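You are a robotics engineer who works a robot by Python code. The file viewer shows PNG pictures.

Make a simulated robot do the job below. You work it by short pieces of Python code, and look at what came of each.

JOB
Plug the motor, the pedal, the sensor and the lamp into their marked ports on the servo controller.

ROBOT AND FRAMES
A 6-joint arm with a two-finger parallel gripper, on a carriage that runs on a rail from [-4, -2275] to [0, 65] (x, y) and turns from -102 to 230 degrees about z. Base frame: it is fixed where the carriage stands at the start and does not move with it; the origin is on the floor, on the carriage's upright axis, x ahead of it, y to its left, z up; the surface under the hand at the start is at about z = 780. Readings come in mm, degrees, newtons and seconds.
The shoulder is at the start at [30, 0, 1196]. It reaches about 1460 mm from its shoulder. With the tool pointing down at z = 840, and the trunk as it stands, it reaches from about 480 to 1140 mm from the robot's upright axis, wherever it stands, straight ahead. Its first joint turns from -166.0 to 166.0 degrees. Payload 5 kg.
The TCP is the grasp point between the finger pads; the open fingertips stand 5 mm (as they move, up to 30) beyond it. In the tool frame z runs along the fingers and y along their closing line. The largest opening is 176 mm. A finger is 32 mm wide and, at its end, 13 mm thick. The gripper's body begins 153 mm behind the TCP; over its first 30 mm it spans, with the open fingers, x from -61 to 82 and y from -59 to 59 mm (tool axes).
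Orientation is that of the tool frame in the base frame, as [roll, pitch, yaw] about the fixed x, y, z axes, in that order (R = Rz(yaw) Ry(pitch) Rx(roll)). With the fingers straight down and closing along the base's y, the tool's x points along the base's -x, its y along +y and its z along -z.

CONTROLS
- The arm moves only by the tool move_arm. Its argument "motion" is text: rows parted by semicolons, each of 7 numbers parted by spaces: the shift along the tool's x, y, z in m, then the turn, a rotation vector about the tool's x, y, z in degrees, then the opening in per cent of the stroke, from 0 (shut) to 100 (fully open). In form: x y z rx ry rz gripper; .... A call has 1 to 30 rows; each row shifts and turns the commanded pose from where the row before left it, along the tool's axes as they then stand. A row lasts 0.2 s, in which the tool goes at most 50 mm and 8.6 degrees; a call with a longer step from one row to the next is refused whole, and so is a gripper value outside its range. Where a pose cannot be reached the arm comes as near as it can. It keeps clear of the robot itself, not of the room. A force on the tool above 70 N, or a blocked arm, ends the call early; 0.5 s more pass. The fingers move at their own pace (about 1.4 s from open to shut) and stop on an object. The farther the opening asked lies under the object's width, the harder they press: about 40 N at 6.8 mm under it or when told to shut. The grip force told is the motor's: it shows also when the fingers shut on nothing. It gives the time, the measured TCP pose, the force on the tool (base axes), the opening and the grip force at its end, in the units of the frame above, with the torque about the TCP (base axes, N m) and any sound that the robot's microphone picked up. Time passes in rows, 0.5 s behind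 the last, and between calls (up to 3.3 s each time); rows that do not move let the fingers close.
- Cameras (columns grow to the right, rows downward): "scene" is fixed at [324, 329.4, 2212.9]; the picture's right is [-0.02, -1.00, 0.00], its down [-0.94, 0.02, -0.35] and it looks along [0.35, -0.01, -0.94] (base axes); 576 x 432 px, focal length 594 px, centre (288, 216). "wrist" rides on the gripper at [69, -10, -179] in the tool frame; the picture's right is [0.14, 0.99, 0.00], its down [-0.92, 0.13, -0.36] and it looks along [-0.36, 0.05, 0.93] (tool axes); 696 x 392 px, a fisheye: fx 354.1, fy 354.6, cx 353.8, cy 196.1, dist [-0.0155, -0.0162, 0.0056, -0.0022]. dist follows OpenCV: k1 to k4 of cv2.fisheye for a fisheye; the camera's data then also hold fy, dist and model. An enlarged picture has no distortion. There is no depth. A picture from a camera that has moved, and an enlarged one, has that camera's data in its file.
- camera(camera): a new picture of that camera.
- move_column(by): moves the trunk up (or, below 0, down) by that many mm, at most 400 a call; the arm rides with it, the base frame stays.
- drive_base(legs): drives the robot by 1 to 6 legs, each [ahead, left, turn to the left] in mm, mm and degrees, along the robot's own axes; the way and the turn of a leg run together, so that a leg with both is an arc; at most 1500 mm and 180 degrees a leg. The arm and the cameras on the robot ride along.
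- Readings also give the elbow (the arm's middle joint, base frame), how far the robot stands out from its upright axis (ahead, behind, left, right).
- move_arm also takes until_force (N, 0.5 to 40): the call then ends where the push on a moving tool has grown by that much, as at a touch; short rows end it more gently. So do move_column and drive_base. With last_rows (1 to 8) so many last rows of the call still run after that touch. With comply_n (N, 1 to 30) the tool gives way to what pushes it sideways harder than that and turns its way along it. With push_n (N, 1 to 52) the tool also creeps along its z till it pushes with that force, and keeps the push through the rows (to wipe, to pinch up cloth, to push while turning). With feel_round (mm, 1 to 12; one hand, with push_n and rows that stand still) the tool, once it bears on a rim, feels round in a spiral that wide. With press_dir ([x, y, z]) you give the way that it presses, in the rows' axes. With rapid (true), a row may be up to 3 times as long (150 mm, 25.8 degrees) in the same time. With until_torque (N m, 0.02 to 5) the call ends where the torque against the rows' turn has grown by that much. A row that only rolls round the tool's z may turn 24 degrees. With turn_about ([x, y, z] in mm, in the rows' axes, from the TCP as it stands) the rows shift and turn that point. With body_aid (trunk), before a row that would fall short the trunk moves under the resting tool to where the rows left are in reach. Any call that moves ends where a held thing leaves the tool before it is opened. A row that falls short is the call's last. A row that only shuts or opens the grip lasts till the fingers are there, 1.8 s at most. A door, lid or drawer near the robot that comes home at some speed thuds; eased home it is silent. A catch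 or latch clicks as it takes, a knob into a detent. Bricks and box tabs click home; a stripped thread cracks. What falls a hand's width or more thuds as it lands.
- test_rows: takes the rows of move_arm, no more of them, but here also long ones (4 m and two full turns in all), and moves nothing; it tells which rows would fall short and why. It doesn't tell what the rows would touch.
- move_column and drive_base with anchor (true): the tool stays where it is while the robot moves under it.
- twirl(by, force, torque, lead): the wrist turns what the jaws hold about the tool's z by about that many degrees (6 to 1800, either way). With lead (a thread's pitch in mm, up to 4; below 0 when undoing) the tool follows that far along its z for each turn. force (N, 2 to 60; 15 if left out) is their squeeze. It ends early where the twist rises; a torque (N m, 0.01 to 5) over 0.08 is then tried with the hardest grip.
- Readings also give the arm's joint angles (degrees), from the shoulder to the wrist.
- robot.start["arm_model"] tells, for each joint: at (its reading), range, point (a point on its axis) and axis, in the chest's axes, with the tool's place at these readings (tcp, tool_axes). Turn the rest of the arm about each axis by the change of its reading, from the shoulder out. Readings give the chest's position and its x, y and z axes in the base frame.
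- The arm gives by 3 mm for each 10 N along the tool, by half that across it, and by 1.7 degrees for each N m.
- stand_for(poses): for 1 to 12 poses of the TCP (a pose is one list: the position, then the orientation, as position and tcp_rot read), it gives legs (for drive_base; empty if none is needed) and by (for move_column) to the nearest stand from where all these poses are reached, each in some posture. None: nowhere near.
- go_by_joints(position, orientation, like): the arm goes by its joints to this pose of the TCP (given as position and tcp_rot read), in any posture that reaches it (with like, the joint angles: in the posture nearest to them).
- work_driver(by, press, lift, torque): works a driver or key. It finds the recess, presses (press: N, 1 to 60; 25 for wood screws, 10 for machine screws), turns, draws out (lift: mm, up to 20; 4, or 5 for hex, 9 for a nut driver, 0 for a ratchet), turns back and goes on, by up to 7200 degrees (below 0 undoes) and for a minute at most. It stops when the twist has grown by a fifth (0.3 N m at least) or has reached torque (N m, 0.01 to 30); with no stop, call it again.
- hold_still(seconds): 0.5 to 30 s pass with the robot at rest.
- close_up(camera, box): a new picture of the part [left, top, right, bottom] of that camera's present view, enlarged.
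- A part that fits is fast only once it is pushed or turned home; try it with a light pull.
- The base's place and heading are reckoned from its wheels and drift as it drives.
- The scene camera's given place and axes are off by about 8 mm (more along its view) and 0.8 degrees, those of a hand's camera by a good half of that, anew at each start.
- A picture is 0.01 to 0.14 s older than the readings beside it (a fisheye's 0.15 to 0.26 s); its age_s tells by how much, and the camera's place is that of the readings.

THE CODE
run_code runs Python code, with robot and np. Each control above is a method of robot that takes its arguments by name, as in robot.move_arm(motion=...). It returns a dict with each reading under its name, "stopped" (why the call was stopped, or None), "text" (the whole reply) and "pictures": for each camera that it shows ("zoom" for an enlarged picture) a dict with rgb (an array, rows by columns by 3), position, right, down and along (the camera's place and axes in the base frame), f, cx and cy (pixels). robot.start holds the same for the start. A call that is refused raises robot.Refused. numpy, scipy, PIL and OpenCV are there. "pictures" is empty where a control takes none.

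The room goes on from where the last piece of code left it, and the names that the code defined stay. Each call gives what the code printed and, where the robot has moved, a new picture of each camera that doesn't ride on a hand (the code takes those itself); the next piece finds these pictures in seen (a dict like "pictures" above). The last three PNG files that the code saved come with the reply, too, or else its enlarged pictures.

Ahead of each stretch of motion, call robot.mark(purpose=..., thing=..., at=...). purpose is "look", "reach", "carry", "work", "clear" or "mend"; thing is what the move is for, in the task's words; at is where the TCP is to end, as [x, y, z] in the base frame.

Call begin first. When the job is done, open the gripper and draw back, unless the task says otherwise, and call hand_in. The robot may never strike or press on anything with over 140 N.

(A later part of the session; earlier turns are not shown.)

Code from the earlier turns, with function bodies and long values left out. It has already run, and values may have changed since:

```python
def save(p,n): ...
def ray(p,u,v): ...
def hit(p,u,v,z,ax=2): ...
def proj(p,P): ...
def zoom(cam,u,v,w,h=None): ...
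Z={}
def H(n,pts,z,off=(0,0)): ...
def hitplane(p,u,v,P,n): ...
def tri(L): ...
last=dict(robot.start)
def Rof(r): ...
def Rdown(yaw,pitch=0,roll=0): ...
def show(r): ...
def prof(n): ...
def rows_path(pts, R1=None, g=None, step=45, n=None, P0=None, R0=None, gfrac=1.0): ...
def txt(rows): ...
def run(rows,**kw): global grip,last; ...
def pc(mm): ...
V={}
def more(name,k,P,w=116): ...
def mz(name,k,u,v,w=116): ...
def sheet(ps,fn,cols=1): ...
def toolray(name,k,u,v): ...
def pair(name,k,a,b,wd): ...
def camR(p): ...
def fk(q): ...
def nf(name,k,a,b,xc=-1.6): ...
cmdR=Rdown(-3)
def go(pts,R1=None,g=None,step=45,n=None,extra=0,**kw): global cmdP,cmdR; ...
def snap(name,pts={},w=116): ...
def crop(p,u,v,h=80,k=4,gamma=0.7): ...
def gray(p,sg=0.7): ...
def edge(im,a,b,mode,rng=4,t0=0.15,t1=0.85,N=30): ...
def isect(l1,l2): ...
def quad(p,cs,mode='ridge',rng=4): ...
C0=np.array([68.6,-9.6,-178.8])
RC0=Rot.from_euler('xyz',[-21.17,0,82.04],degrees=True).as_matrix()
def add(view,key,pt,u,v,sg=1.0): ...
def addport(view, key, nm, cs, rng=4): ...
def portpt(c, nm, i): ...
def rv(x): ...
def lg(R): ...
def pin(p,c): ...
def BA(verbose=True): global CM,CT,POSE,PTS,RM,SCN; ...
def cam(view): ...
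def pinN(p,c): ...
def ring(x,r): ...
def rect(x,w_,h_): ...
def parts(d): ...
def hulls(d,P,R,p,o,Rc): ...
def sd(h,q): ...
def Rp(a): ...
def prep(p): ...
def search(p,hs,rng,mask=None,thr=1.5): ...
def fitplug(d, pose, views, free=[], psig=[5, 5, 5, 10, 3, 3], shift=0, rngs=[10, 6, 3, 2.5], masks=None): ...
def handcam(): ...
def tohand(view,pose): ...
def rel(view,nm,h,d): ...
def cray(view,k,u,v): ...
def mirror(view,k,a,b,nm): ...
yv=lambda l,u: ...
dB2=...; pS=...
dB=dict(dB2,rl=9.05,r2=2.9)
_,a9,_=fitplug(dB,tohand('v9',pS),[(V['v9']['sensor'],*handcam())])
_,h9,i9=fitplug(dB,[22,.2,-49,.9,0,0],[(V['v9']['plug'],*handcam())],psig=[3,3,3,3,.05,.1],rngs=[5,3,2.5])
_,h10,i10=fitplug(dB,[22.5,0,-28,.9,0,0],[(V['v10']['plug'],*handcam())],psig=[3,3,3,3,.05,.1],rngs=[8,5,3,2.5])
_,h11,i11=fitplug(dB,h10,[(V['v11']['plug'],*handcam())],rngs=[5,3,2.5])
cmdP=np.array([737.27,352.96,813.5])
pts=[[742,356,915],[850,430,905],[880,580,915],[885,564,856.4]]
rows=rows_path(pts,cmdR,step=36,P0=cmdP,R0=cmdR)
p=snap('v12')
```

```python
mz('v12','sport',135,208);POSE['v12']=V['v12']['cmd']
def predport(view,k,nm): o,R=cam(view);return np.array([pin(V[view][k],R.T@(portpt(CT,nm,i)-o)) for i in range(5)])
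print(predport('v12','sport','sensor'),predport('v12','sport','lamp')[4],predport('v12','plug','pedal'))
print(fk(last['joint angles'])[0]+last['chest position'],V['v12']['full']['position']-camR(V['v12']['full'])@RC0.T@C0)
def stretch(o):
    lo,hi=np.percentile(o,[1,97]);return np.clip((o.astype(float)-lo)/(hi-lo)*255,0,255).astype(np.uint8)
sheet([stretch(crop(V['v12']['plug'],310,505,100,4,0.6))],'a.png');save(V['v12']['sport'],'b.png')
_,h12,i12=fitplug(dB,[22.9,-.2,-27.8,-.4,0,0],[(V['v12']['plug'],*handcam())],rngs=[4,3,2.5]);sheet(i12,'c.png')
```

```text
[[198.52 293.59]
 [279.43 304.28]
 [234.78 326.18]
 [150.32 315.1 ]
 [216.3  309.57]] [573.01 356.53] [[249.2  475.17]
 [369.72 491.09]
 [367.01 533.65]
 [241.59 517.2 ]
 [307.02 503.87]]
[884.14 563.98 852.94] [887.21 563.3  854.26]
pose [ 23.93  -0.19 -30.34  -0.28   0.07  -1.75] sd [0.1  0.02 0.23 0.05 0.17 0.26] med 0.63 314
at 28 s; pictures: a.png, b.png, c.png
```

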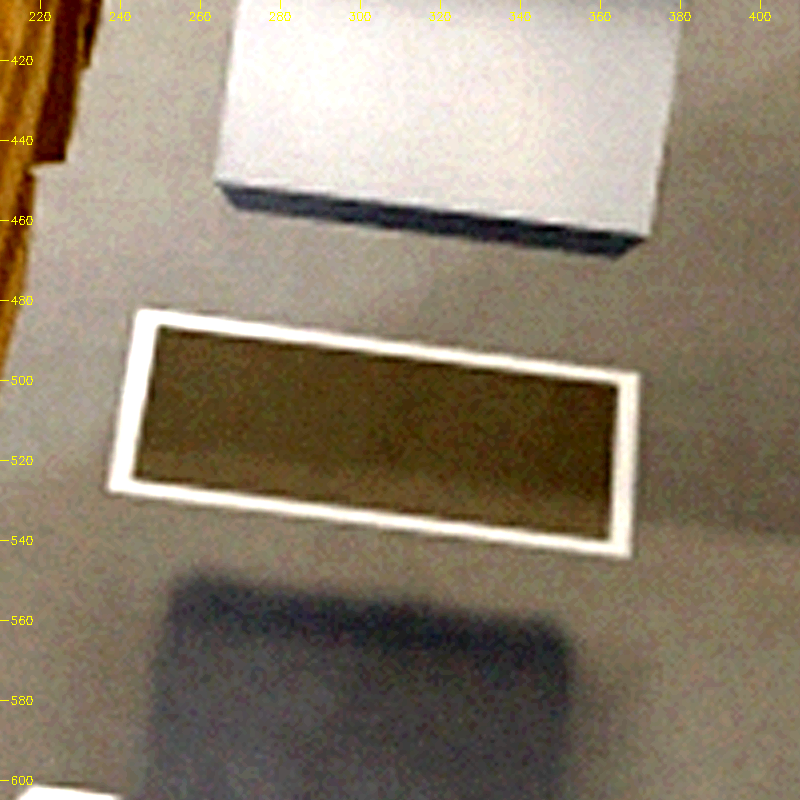

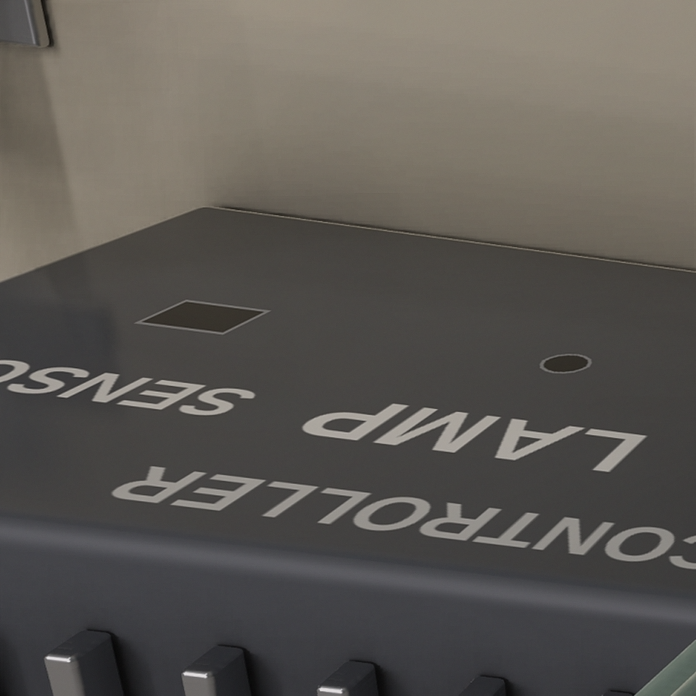

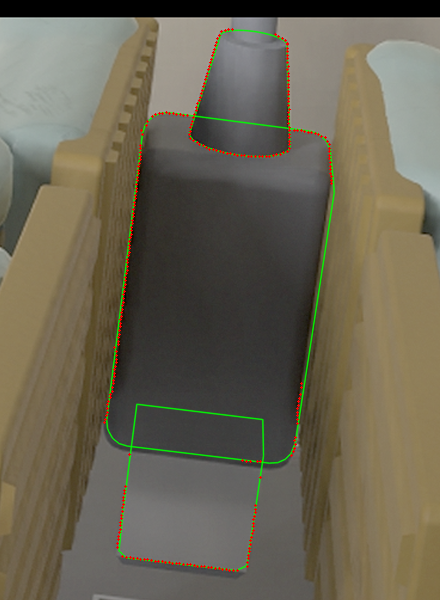

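```python
V['v12']['loaded']=True
addport('v12','plug','pedal',[(247,484),(367,499),(365,542),(240,526)])
addport('v12','sport','sensor',[(187,300),(268,311),(222,333),(137,322)])
add('v12','sport',('lamp',4),565.3,363,.7)
BA(False);print(POSE['v12'][0],lg(POSE['v12'][1]@V['v12']['cmd'][1].T))
im=gray(V['v12']['plug'],1.2)
l1=edge(im,(269,457),(364,469.5),'up',3);l2=edge(im,(254,548),(351,560),'down',6)
print(yv(l1,316.5),yv(l2,302.5));mirror('v12','plug',(316.5,yv(l1,316.5)),(302.5,yv(l2,302.5)),'pedal')
rel('v12','pedal',np.array([22.9,-.2,-27.7,-.35,0,0]),dB)
# nose top corners -> width at assumed height
for z in (830,831,832,833):
    q=[(lambda o,d:o+d*(z-o[2])/d[2])(*cray('v12','plug',*uv)) for uv in [(263.7,450.3),(372.3,464)]];print(z,q,np.linalg.norm(q[0]-q[1]))
```

```text
v12 pedal [246.84 483.79 367.03 499.43 364.94 542.44 239.69 526.36]
v12 sensor [185.7  300.   268.05 310.7  222.41 333.24 136.34 322.21]
cost 65.03365810703353 322 
mount [ 0.06  7.58  0.09  0.21 -0.04  0.07] [0.64 0.29 3.81 0.06 0.12 0.1 ] 
scene [-3.78  3.43 -1.53 -0.56 -0.58  1.03] 
ctl [926.84 473.54 829.42  -0.14  59.95  13.68   9.87  15.96   6.33] [0.66 0.38 3.88 0.11 0.11 0.04 0.04 0.05 0.08] 
finger [15.11 25.2 ] [0.19 4.05]
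[885.03 564.03 854.48] [ 0.24 -0.03 -0.01]
463.4213799089143 554.5072869995446
port-tip by mirror [ 5.73 -0.54  0.87] [ 5.73 -0.43  0.87]
tip [921.08 564.05 826.8 ] port [927.06 563.47 829.42] port-tip [ 5.98 -0.58  2.62] plug yaw,pitch,roll vs port [ 0.07 -0.03  0.24]
830 [array([919.82, 558.13, 830.  ]), array([919.79, 570.  , 830.  ])] 11.871216838846813
831 [array([919.31, 558.14, 831.  ]), array([919.28, 569.95, 831.  ])] 11.812779460642696
832 [array([918.8 , 558.16, 832.  ]), array([918.77, 569.91, 832.  ])] 11.754342082438468
833 [array([918.29, 558.17, 833.  ]), array([918.26, 569.87, 833.  ])] 11.695904704234351
at 28 s; pictures: none, as the robot has not moved
```

```python
robot.mark(purpose='work',thing='pedal plug into the PEDAL port',at=[905,563.5,856])
y,z=563.5,857.8
go([[886,y,z],[888,y,z],[890,y,z],[909.5,y,z]],Rdown(0.25,-0.5),step=1.7,until_force=22)
p=snap('v13');mz('v13','plug',341,212)
sheet([crop(V['v12']['plug'],330,430,160,2,0.55),crop(V['v13']['plug'],330,430,160,2,0.55)],'b.png',2)
```

```text
{'time': 31.6, 'position': [903.9, 563.3, 857.0], 'tcp_rot': [-179.8, -0.6, -179.5], 'contact_force': [-15.3, 0.3, -0.4], 'wrist_torque': [0.0, 0.36, -0.07], 'grip_width': 17.1, 'finger_force': 39.3, 'stopped': None}
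  > heard: snap
cmd [909.5 563.5 857.8] meas-cmd [-5.6 -0.2 -0.8] [-0.21  1.1   0.25]
at 32 s; pictures: scene, b.png
```

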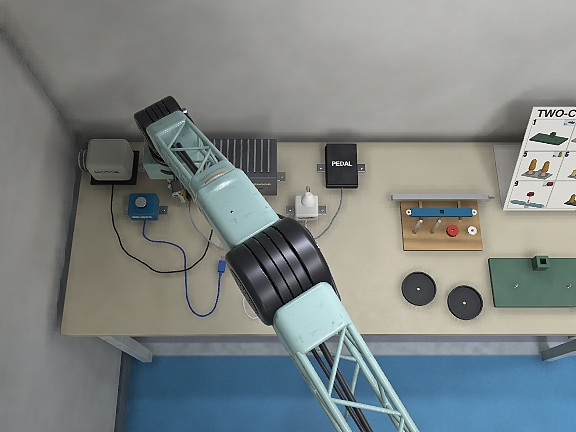

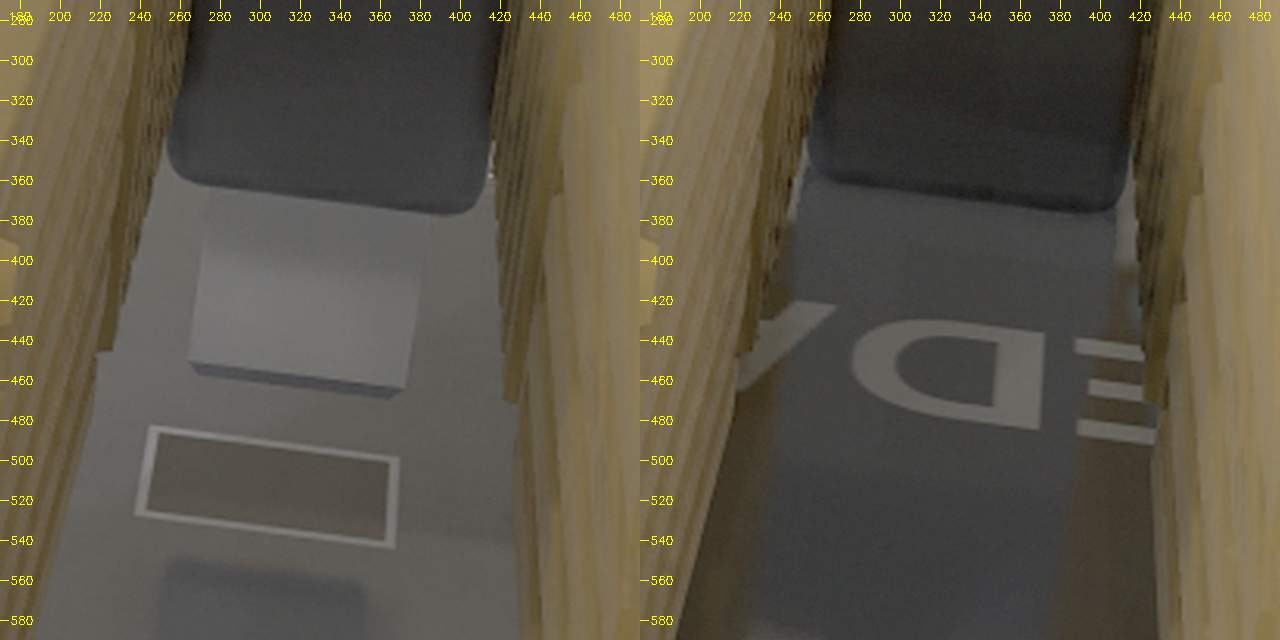

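```python
robot.mark(purpose='work',thing='pedal plug, light pull to check',at=[903.5,563.5,857])
go([[903.0,563.5,857.8]],Rdown(0.25,-0.2),step=2.5,extra=2)
p=snap('v14');mz('v14','plug',341,212)
sheet([crop(V['v13']['plug'],330,430,160,2,0.55),crop(V['v14']['plug'],330,430,160,2,0.55)],'b.png',2)
z1=zoom('scene',225,262,96);save(z1,'a.png')
```

```text
{'time': 32.9, 'position': [903.5, 563.1, 856.6], 'tcp_rot': [179.8, 0.2, -179.5], 'contact_force': [3.0, 2.2, -3.1], 'wrist_torque': [0.05, 0.04, 0.05], 'grip_width': 17.1, 'finger_force': 39.8, 'stopped': None}
  > mean force: [3.14, 2.77, -3.64]
cmd [903.  563.5 857.8] meas-cmd [ 0.5 -0.4 -1.2] [0.2  0.   0.25]
at 33 s; pictures: scene, b.png, a.png
```

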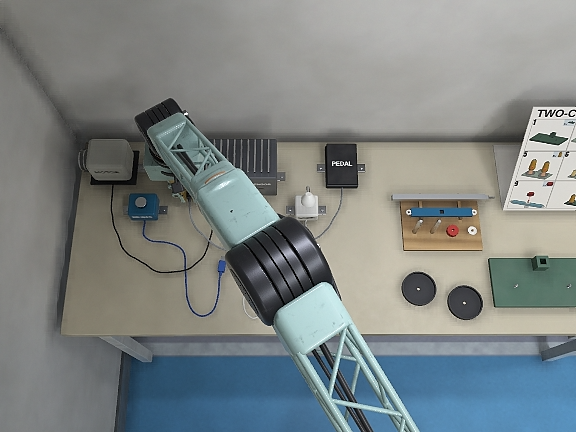

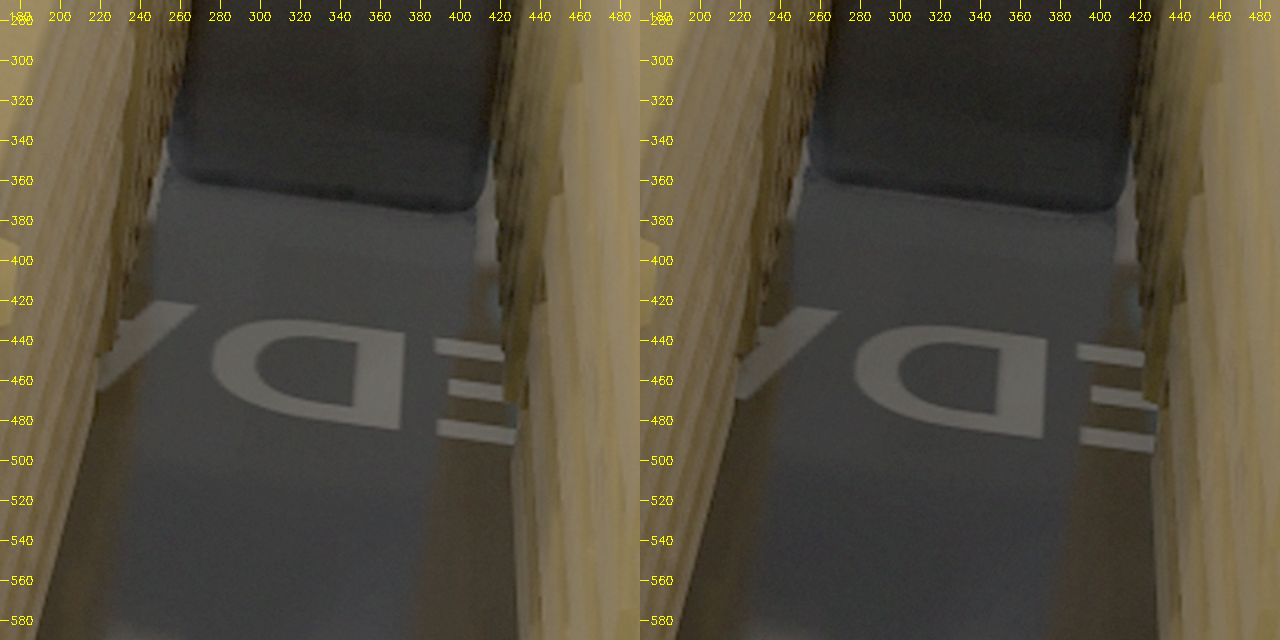

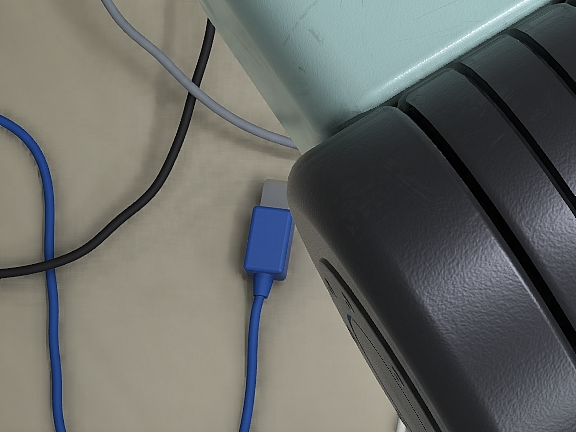

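```python
_,chk,_=fitplug(dB,pS,[(z1,*SCN)],psig=[3,3,.02,3,.02,.02],rngs=[4,3,2.5])
G=pS[:3]+Rp([pS[3],0,0])@[-22.3,0,0];print(G)
assert np.linalg.norm(chk[:2]-pS[:2])<2
pts=[[900,563.5,930],[G[0],G[1],935],[G[0],G[1],880],[G[0],G[1],812.5]];R1=Rdown(pS[3]-.3)
rows=rows_path(pts,cmdR,step=30,P0=cmdP,R0=cmdR);print(cmdP+np.cumsum(np.array(rows)[:,:3],0)*1000@cmdR.T)
robot.mark(purpose='clear',thing='pedal plug',at=[890,558,885])
run([[0]*6+[pc(29)]])
robot.mark(purpose='reach',thing='sensor plug',at=[float(G[0]),float(G[1]),812])
go(pts,R1,step=30,extra=1)
p=snap('v15');mz('v15','plug',343,188);save(p,'a.png');save(V['v15']['plug'],'b.png')
_,h15,i15=fitplug(dB,[22.3,0,-26,.3,0,0],[(V['v15']['plug'],*handcam())],psig=[3,3,3,3,.05,.1],rngs=[12,8,5,3,2.5]);sheet(i15,'c.png')
```

```text
pose [748.15 478.9  785.95  -7.36  -0.22   0.93] sd [0.09 0.1  0.02 0.27 0.02 0.02] med 0.16 103
[725.82 481.49 785.95]
[[902.52 563.37 862.5 ]
 [897.82 561.41 875.65]
 [882.56 554.55 892.12]
 [859.26 543.84 904.09]
 [834.16 532.2  910.24]
 [808.49 520.23 911.67]
 [783.01 508.32 908.19]
 [758.93 497.04 898.5 ]
 [739.35 487.85 880.45]
 [728.7  482.85 854.86]
 [726.06 481.61 831.42]
 [725.82 481.49 817.23]
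 [725.82 481.49 812.5 ]]
{'time': 33.9, 'position': [903.6, 563.1, 856.6], 'tcp_rot': [179.8, 0.2, -179.5], 'contact_force': [0.0, -0.1, -1.1], 'wrist_torque': [-0.01, -0.01, 0.02], 'grip_width': 28.6, 'finger_force': 0.2, 'stopped': None}
  > mean force: [0.05, 0.19, -0.31]
{'time': 36.8, 'position': [726.1, 480.4, 811.1], 'tcp_rot': [-179.9, -0.2, 172.5], 'contact_force': [1.1, -0.1, -0.1], 'wrist_torque': [-0.02, 0.02, 0.0], 'grip_width': 28.6, 'finger_force': 0.1, 'stopped': None}
cmd [725.82 481.49 812.5 ] meas-cmd [ 0.28 -1.09 -1.4 ] [-0.07  0.21  0.02]
pose [ 21.9   -0.35 -29.38  -0.13  -0.37   0.02] sd [0.07 0.01 0.15 0.03 0.14 0.1 ] med 0.5 449
at 37 s; pictures: scene, a.png, b.png, c.png
```

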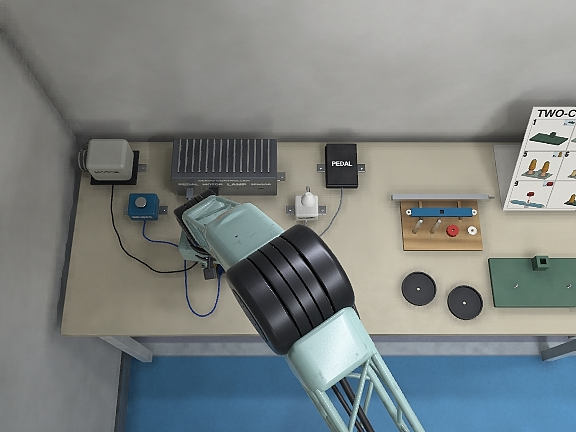

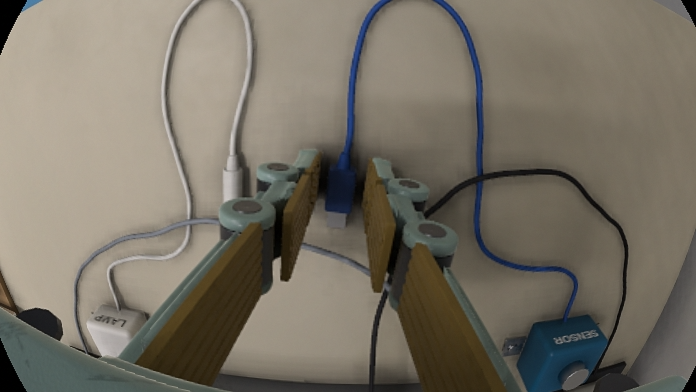

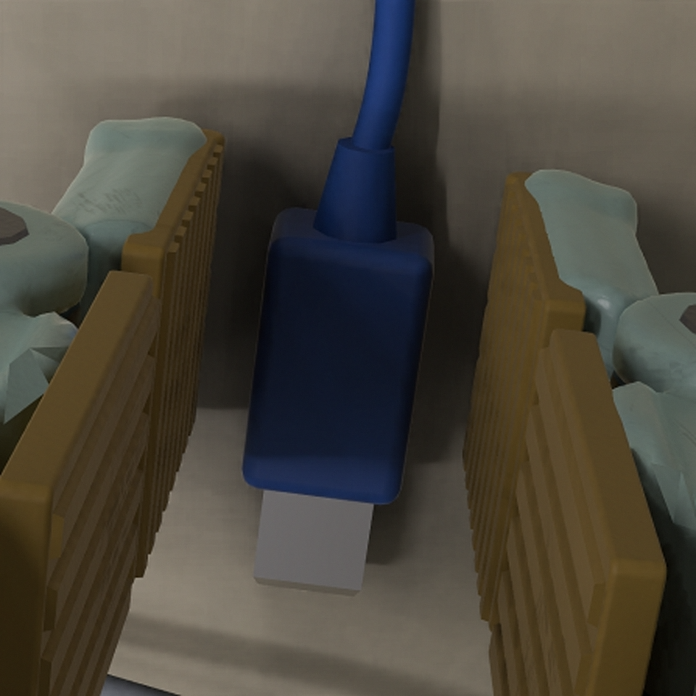

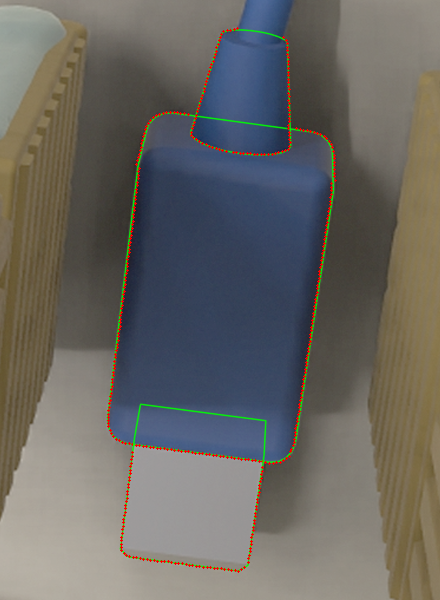

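```python
mz('v15','lamp',232,190)
r=run([[0]*6+[0]])
assert 14<r['grip_width']<19
snap('v16');mz('v16','plug',341,212)
robot.mark(purpose='carry',thing='sensor plug',at=[887.5,384,854])
go([[728,481,885],[810,395,862],[887.5,383.9,854.6]],Rdown(0.0),step=28,extra=2)
p=snap('v17');mz('v17','plug',341,212);mz('v17','side',500,235)
save(p,'a.png');sheet([V['v16']['plug'],V['v17']['plug']],'b.png',2)
sheet([stretch(crop(V['v17']['plug'],310,495,100,4,0.6))],'c.png')
```

```text
{'time': 37.6, 'position': [726.0, 480.3, 811.4], 'tcp_rot': [-179.9, -0.2, 172.5], 'contact_force': [0.3, 0.6, -0.5], 'wrist_torque': [-0.02, 0.0, -0.03], 'grip_width': 16.4, 'finger_force': 39.6, 'stopped': None}
  > mean force: [0.05, 0.1, 0.11]
{'time': 40.3, 'position': [888.2, 383.4, 852.1], 'tcp_rot': [180.0, -0.2, -179.9], 'contact_force': [0.9, -0.8, -0.1], 'wrist_torque': [0.02, 0.04, -0.01], 'grip_width': 16.4, 'finger_force': 39.5, 'stopped': None}
  > mean force: [0.09, 0.33, 0.22]
cmd [887.5 383.9 854.6] meas-cmd [ 0.7 -0.5 -2.5] [-0.   0.2  0.1]
at 40 s; pictures: scene, a.png, b.png, c.png
```

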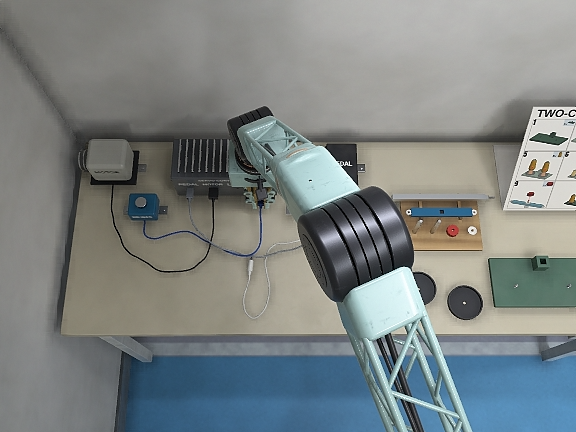

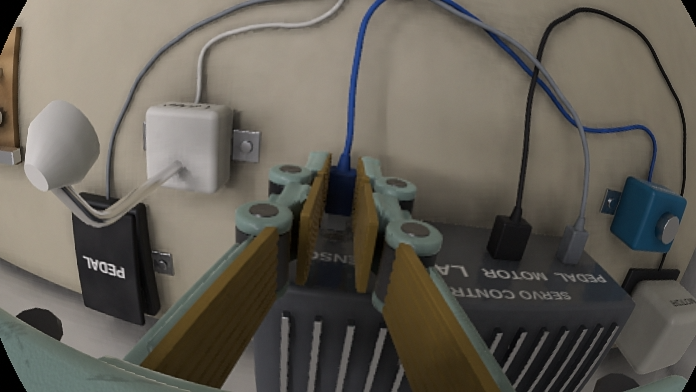

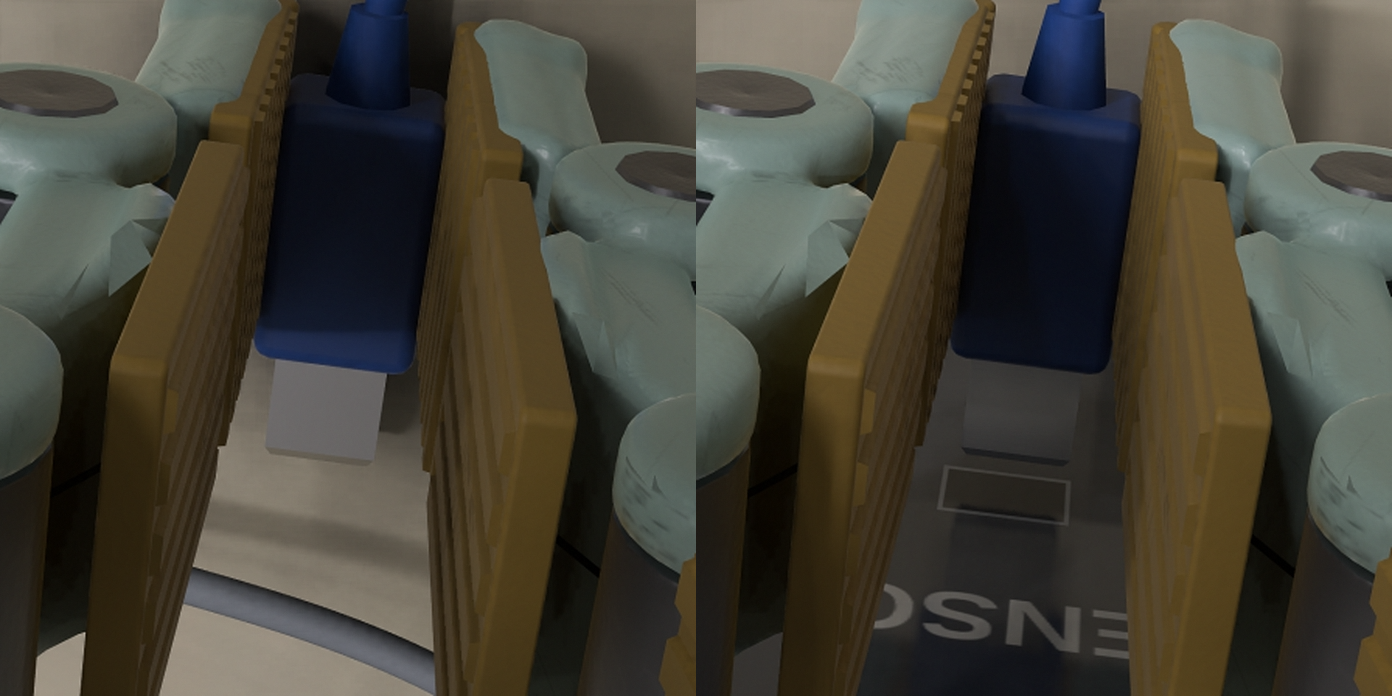

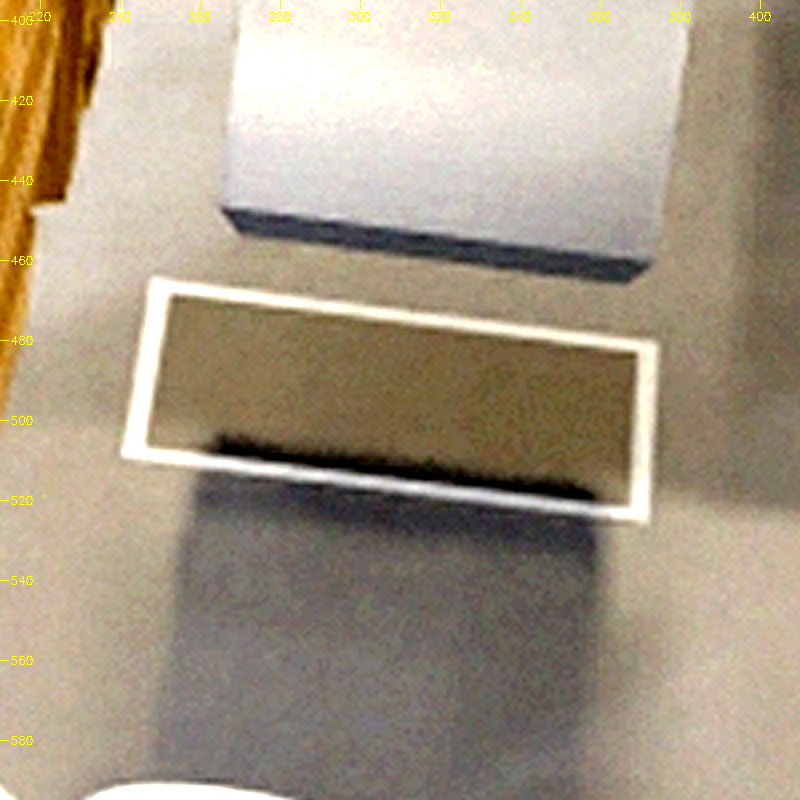

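```python
V['v17']['loaded']=True
addport('v17','plug','sensor',[(250,466),(372,481.5),(370,523.5),(243.5,508)])
BA(False);print(POSE['v17'][0],lg(POSE['v17'][1]@V['v17']['cmd'][1].T))
im=gray(V['v17']['plug'],1.2)
l1=edge(im,(270,453),(367,465.5),'up',3);l2=edge(im,(262,503),(360,516),'down',4)
print(yv(l1,318.5),yv(l2,311));mirror('v17','plug',(318.5,yv(l1,318.5)),(311,yv(l2,311)),'sensor')
rel('v17','sensor',np.array([20.7,-.1,-25.3,-.3,0,0]),dB)
z2=zoom('scene',250,255,96);save(z2,'a.png');save(V['v17']['side'],'b.png')
```

```text
v17 sensor [250.08 466.11 371.82 481.58 370.15 523.94 243.1  508.03]
cost 70.43064325301508 342 
mount [-0.07  7.54  0.46  0.2  -0.01  0.07] [0.62 0.28 3.81 0.06 0.11 0.09] 
scene [-4.02  3.67  0.29 -0.59 -0.56  1.02] 
ctl [927.32 473.29 828.49  -0.14  60.06  13.7    9.89  15.99   6.35] [0.62 0.32 3.87 0.1  0.1  0.03 0.04 0.05 0.08] 
finger [15.1  25.58] [0.19 4.06]
[888.02 383.79 853.04] [0.1  0.16 0.09]
460.0020815444263 510.3537742771195
port-tip by mirror [ 3.14 -0.55  2.31] [ 3.14 -0.49  2.31]
tip [921.78 383.72 827.65] port [927.11 383.2  828.49] port-tip [ 5.33 -0.52  0.84] plug yaw,pitch,roll vs port [-0.07  0.16  0.1 ]
at 40 s; pictures: a.png, b.png
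```

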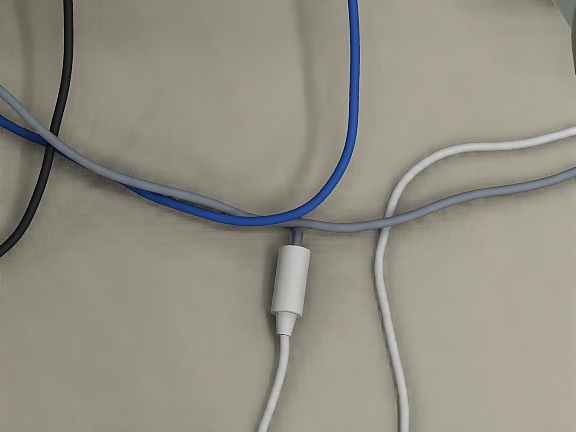

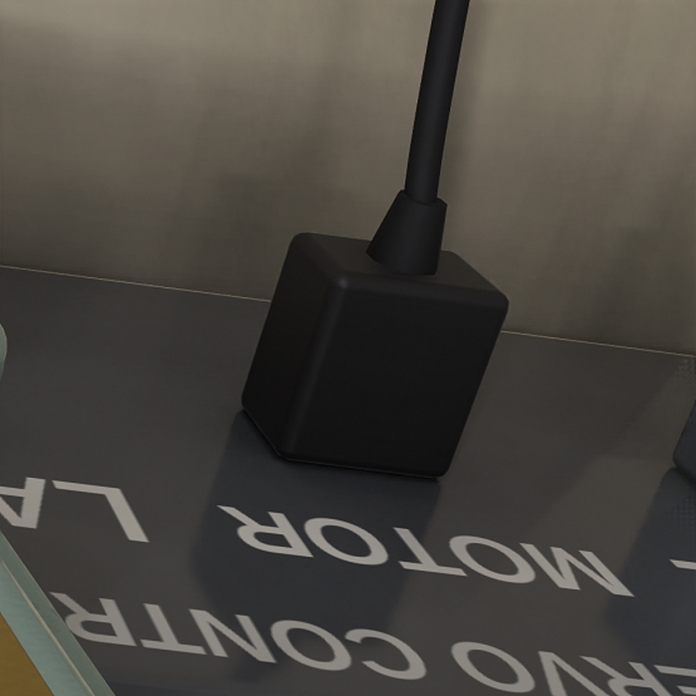

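```python
robot.mark(purpose='work',thing='sensor plug into the SENSOR port',at=[905.5,383.3,854.5])
y,z=383.35,856.3
go([[888,y,z+.3],[889,y,z],[891,y,z],[910.2,y,z]],Rdown(0.1,-0.5),step=1.7,until_force=22)
p=snap('v18');mz('v18','plug',341,212)
sheet([crop(V['v17']['plug'],330,430,160,2,0.55),crop(V['v18']['plug'],330,430,160,2,0.55)],'b.png',2)
```

```text
{'time': 43.9, 'position': [905.7, 382.8, 854.8], 'tcp_rot': [-179.9, -0.3, -179.9], 'contact_force': [-16.2, 0.6, 0.1], 'wrist_torque': [-0.03, 0.34, -0.05], 'grip_width': 16.4, 'finger_force': 39.3, 'stopped': None}
  > heard: snap
cmd [910.2  383.35 856.3 ] meas-cmd [-4.5  -0.55 -1.5 ] [-0.1  0.8 -0. ]
at 44 s; pictures: scene, b.png
```

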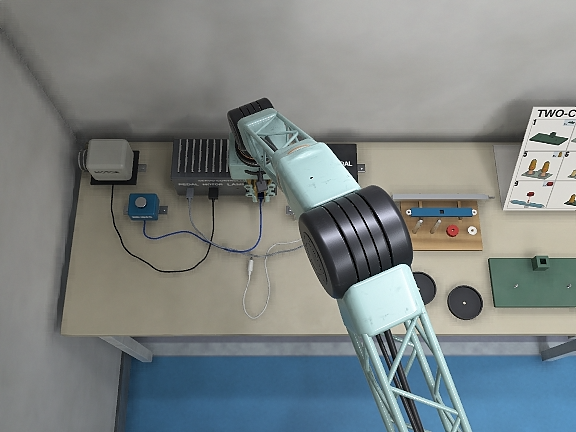

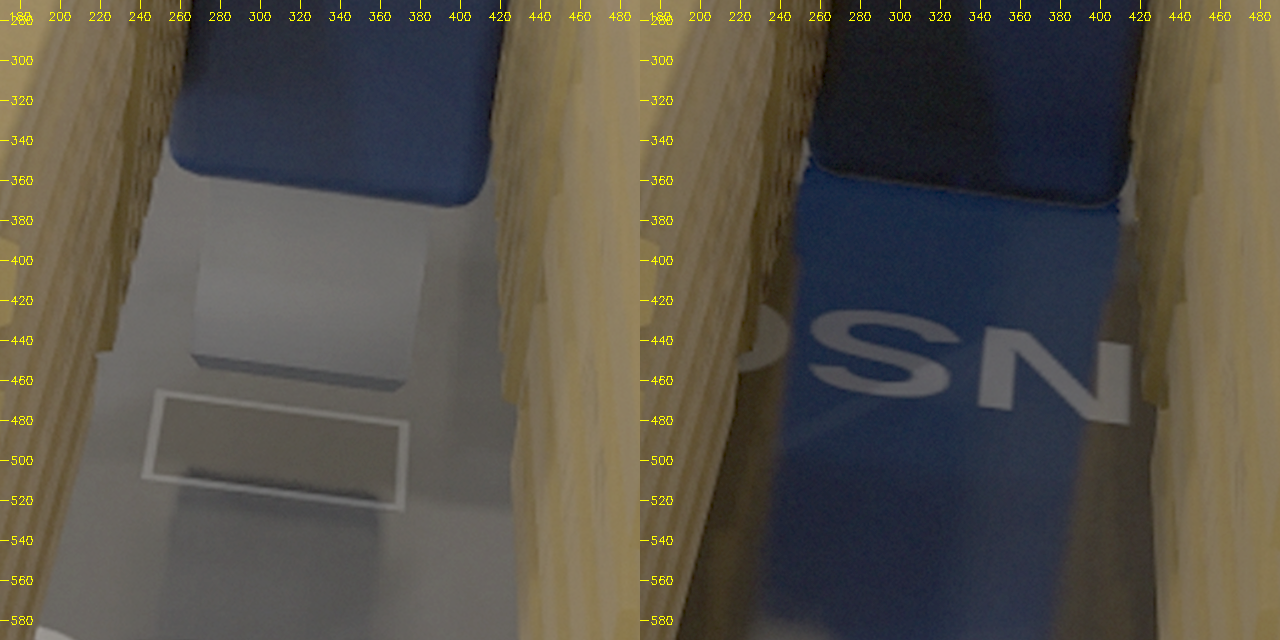

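```python
robot.mark(purpose='work',thing='sensor plug, light pull to check',at=[905,383.3,854.5])
go([[903.8,383.35,856.1]],Rdown(0.1,-0.2),step=2.5,extra=2)
p=snap('v19');mz('v19','plug',341,212)
sheet([crop(V['v18']['plug'],330,430,160,2,0.55),crop(V['v19']['plug'],330,430,160,2,0.55)],'b.png',2)
z3=zoom('scene',251,262,64);save(z3,'a.png')
dL=dict(L=28,W=12,nl=9.5,nw=5.5,tl=1.8,ty=1.3,rl=9,r1=4.35,r2=2.9)
dL,pL,ims=fitplug(dL,[749,408,785.5,-6.3,0,0],[(V['v1']['tips'],*cam('v1')),(V['v2']['lamp'],*cam('v2')),(V['v3']['lamp'],*cam('v3')),(Z['lamp'],*SCN)],free=list(dL),psig=[3,3,3,3,1,.01],shift=.4,rngs=[7,5,3,2.5])
_,pL2,i2=fitplug(dL,pL,[(z3,*SCN)],psig=[3,3,.02,3,.02,.01],rngs=[8,5,3,2.5])
sheet([i[:,70:370] for i in ims+i2],'c.png',5)
```

```text
{'time': 45.2, 'position': [905.3, 382.6, 854.4], 'tcp_rot': [180.0, 0.5, -179.9], 'contact_force': [2.8, 1.6, -1.5], 'wrist_torque': [0.09, -0.06, 0.01], 'grip_width': 16.4, 'finger_force': 39.8, 'stopped': None}
  > mean force: [1.04, 1.06, -1.94]
cmd [903.8  383.35 856.1 ] meas-cmd [ 1.5  -0.75 -1.7 ] [ 0.  -0.3  0. ]
pose [749.36 408.04 785.09  -6.27  -0.12   0.  ] sd [0.27 0.34 0.53 0.07 0.12 0.01] med 0.12 736
{'L': 27.54, 'W': 13.0, 'nl': 9.14, 'nw': 5.45, 'tl': 1.65, 'ty': 1.19, 'rl': 8.33, 'r1': 4.51, 'r2': 3.11} [-0.1   0.32 -0.2  -0.04 -0.09  0.07  0.1  -0.4   0.02  0.03  0.1   0.08]
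pose [749.34 408.02 785.09  -6.28  -0.12  -0.  ] sd [0.05 0.05 0.02 0.15 0.02 0.01] med 0.12 146
at 45 s; pictures: scene, b.png, a.png, c.png
```

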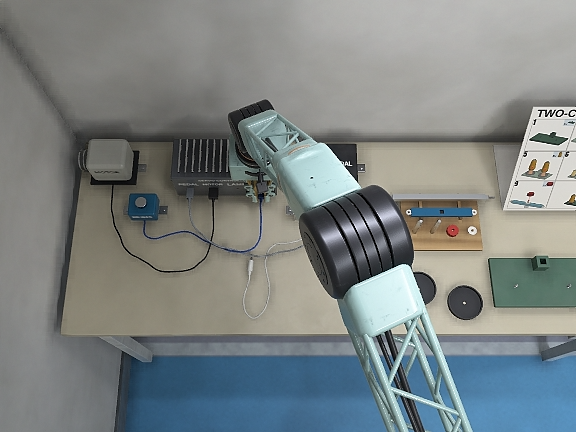

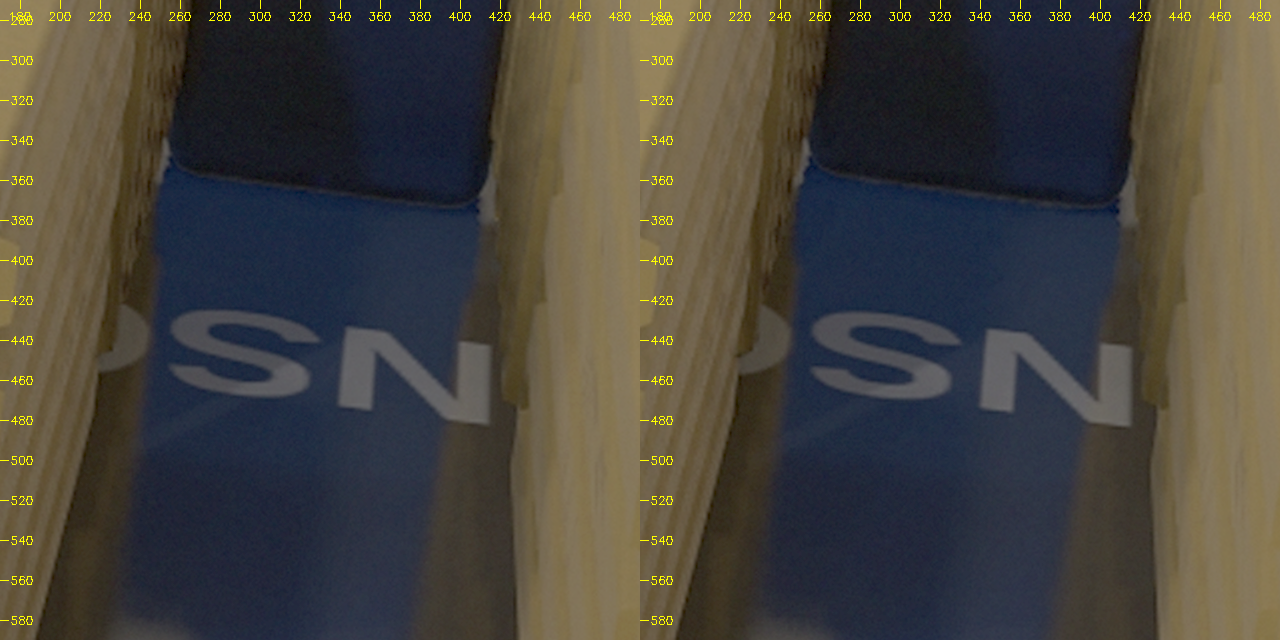

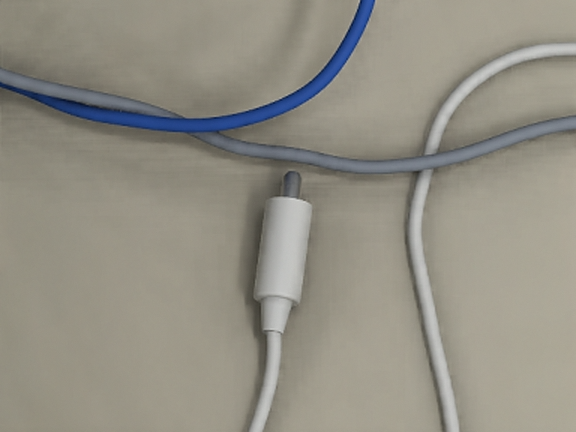

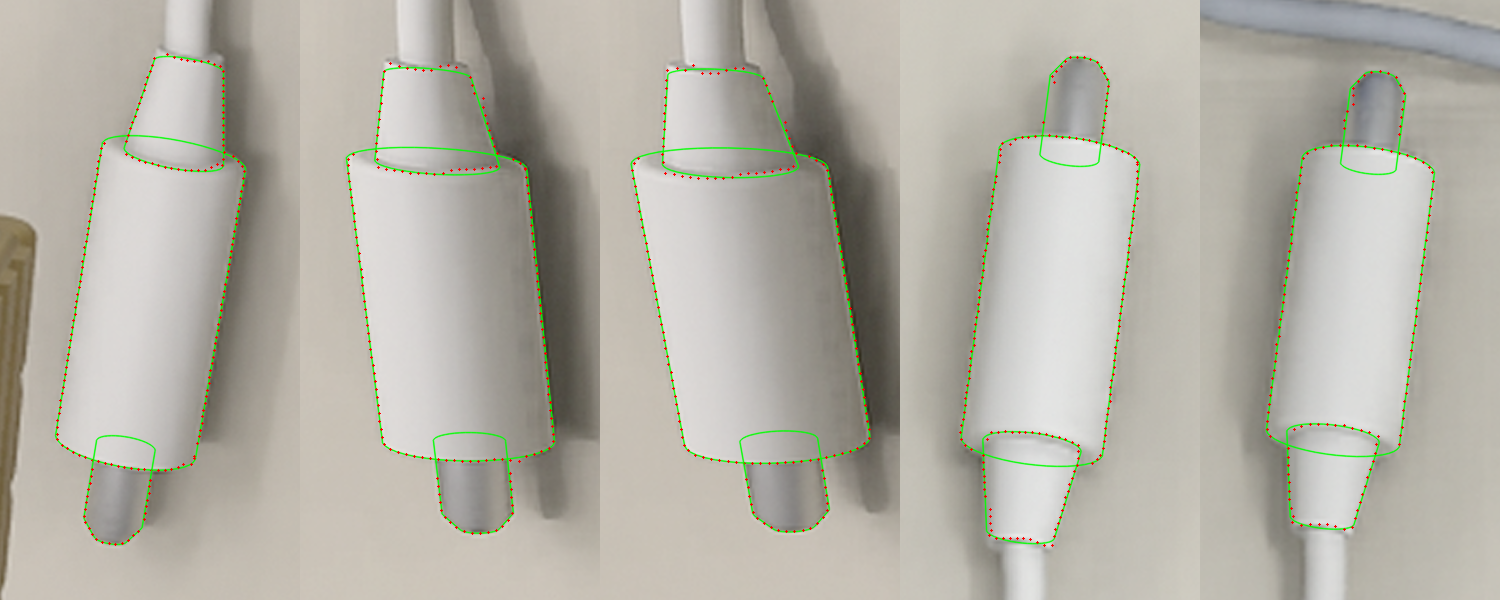

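```python
r=go([[902.9,383.35,856.1]],n=1,extra=2)
assert r['mean force'][0]>2
G=pL[:3]+Rp([pL[3],0,0])@[-22.0,-.3,0];print(G)
pts=[[900,383.35,930],[G[0],G[1],925],[G[0],G[1],875],[G[0],G[1],811.2]];R1=Rdown(pL[3])
robot.mark(purpose='clear',thing='sensor plug',at=[890,385,885])
run([[0]*6+[pc(27)]])
robot.mark(purpose='reach',thing='lamp plug',at=[float(G[0]),float(G[1]),810])
go(pts,R1,step=27,extra=1)
p=snap('v20');mz('v20','plug',343,188);save(p,'a.png');save(V['v20']['plug'],'b.png')
dL.update(rl=9.05,r2=2.95)
_,h20,i20=fitplug(dL,[21.5,0,-24.5,0,0,0],[(V['v20']['plug'],*handcam())],psig=[3,3,3,3,.05,.01],rngs=[12,8,5,3,2.5]);sheet(i20,'c.png')
```

```text
{'time': 45.9, 'position': [905.4, 382.7, 854.6], 'tcp_rot': [179.9, 0.2, -179.9], 'contact_force': [3.8, 1.1, -2.9], 'wrist_torque': [0.02, 0.01, -0.01], 'grip_width': 16.4, 'finger_force': 40.0, 'stopped': None}
  > mean force: [3.06, 0.85, -3.46]
cmd [902.9  383.35 856.1 ] meas-cmd [ 2.5  -0.65 -1.5 ] [0.1 0.  0. ]
[727.46 410.15 785.09]
{'time': 47.1, 'position': [905.5, 382.7, 854.6], 'tcp_rot': [179.9, 0.2, -179.9], 'contact_force': [0.9, 0.0, -0.5], 'wrist_torque': [-0.03, 0.03, 0.03], 'grip_width': 27.1, 'finger_force': 0.0, 'stopped': None}
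  > mean force: [0.01, 0.03, -0.31]
{'time': 50.4, 'position': [726.9, 409.7, 809.3], 'tcp_rot': [-179.9, -0.1, 173.5], 'contact_force': [-0.3, -0.1, -0.6], 'wrist_torque': [-0.01, 0.01, 0.0], 'grip_width': 27.1, 'finger_force': 0.0, 'stopped': None}
cmd [727.46 410.15 811.2 ] meas-cmd [-0.56 -0.45 -1.9 ] [-0.09  0.11 -0.23]
pose [ 21.04  -0.02 -24.26  -0.4   -1.83  -0.  ] sd [0.08 0.02 0.19 0.05 0.37 0.01] med 0.47 365
at 50 s; pictures: scene, a.png, b.png, c.png
```

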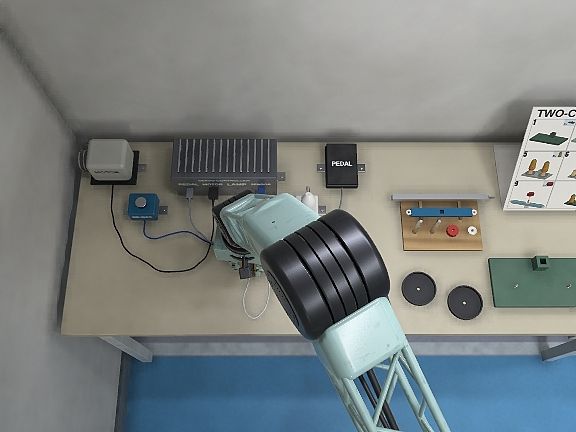

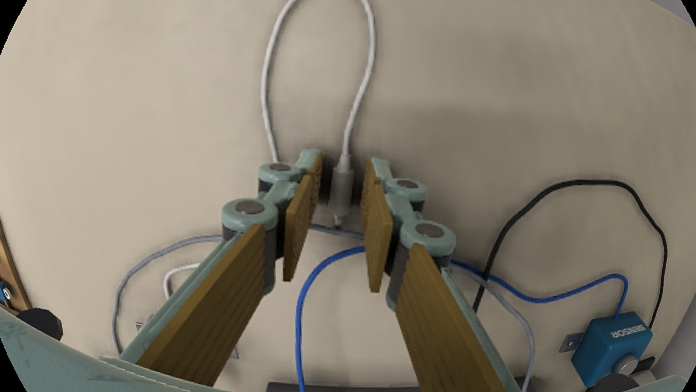

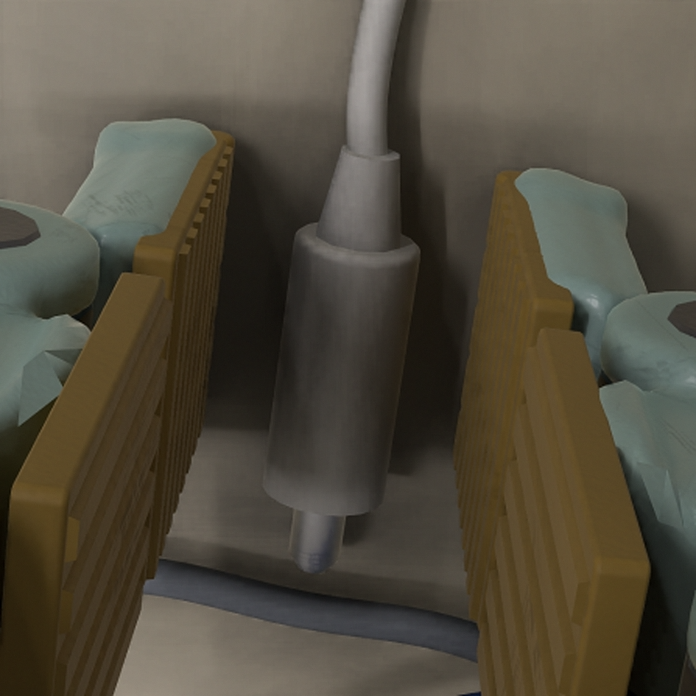

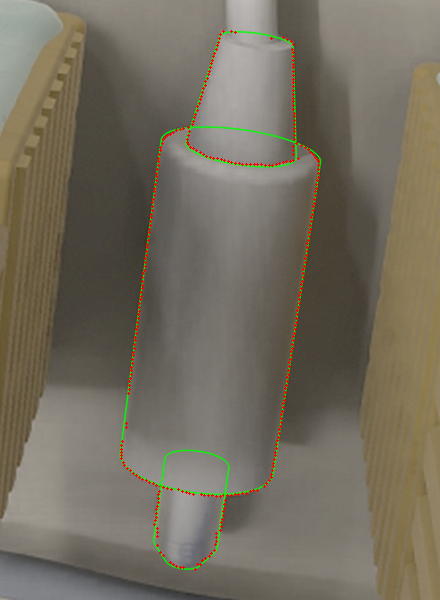

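```python
r=run([[0]*6+[0]])
snap('v21');mz('v21','plug',343,188)
sheet([V['v20']['plug'],V['v21']['plug']],'b.png',2)
_,h21,i21=fitplug(dL,h20,[(V['v21']['plug'],*handcam())],psig=[3,3,3,3,2,.01],rngs=[8,5,3,2.5])
```

```text
{'time': 51.1, 'position': [726.7, 409.6, 809.6], 'tcp_rot': [-179.9, -0.1, 173.5], 'contact_force': [0.7, 0.2, 0.2], 'wrist_torque': [-0.01, -0.05, 0.02], 'grip_width': 13.1, 'finger_force': 39.4, 'stopped': None}
  > mean force: [0.17, -0.23, -0.07]
pose [ 22.26   0.03 -27.06   0.16  -3.71  -0.  ] sd [0.14 0.02 0.35 0.05 0.31 0.01] med 0.5 197
at 51 s; pictures: scene, b.png
```

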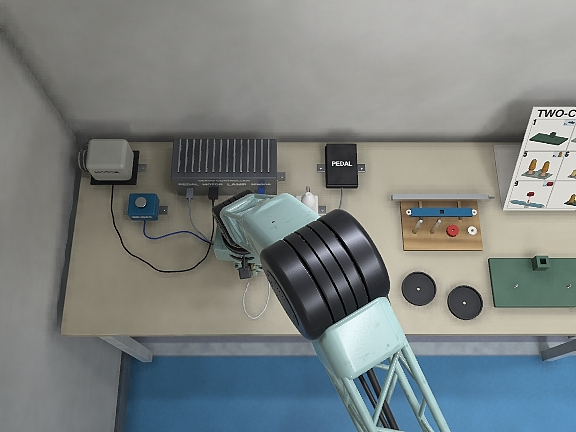

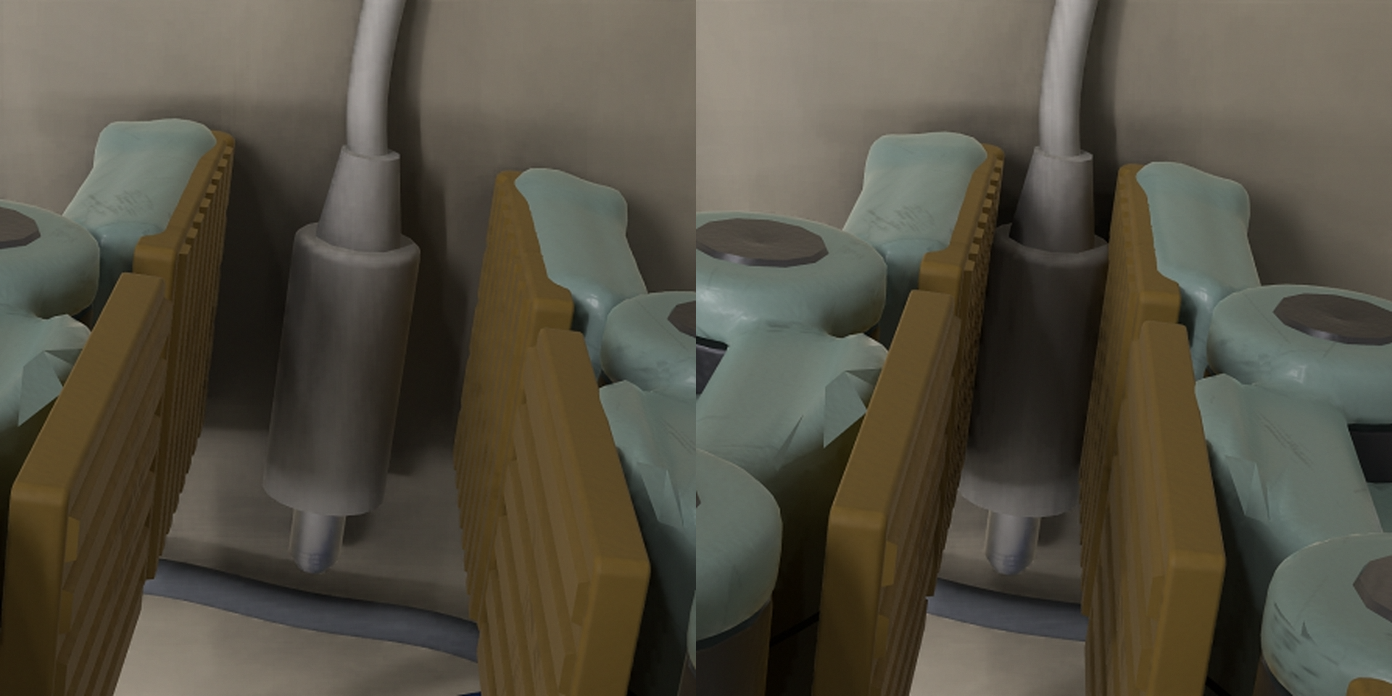

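```python
robot.mark(purpose='carry',thing='lamp plug',at=[889,443.3,853.5])
go([[724,412,885],[810,443,865],[889,443.3,854.9]],Rdown(-0.1),step=28,extra=2)
p=snap('v22');mz('v22','plug',341,212);mz('v22','plug0',343,188)
save(p,'a.png');sheet([V['v21']['plug'],V['v22']['plug0']],'b.png',2)
sheet([stretch(crop(V['v22']['plug'],315,465,100,4,0.6))],'c.png')
```

```text
{'time': 53.8, 'position': [889.5, 443.5, 853.4], 'tcp_rot': [-179.9, -0.1, 179.7], 'contact_force': [-0.2, -0.2, 0.4], 'wrist_torque': [0.0, 0.0, -0.04], 'grip_width': 13.1, 'finger_force': 39.3, 'stopped': None}
  > mean force: [-0.08, -0.18, 0.03]
cmd [889.  443.3 854.9] meas-cmd [ 0.5  0.2 -1.5] [-0.1  0.1 -0.2]
at 54 s; pictures: scene, a.png, b.png, c.png
```

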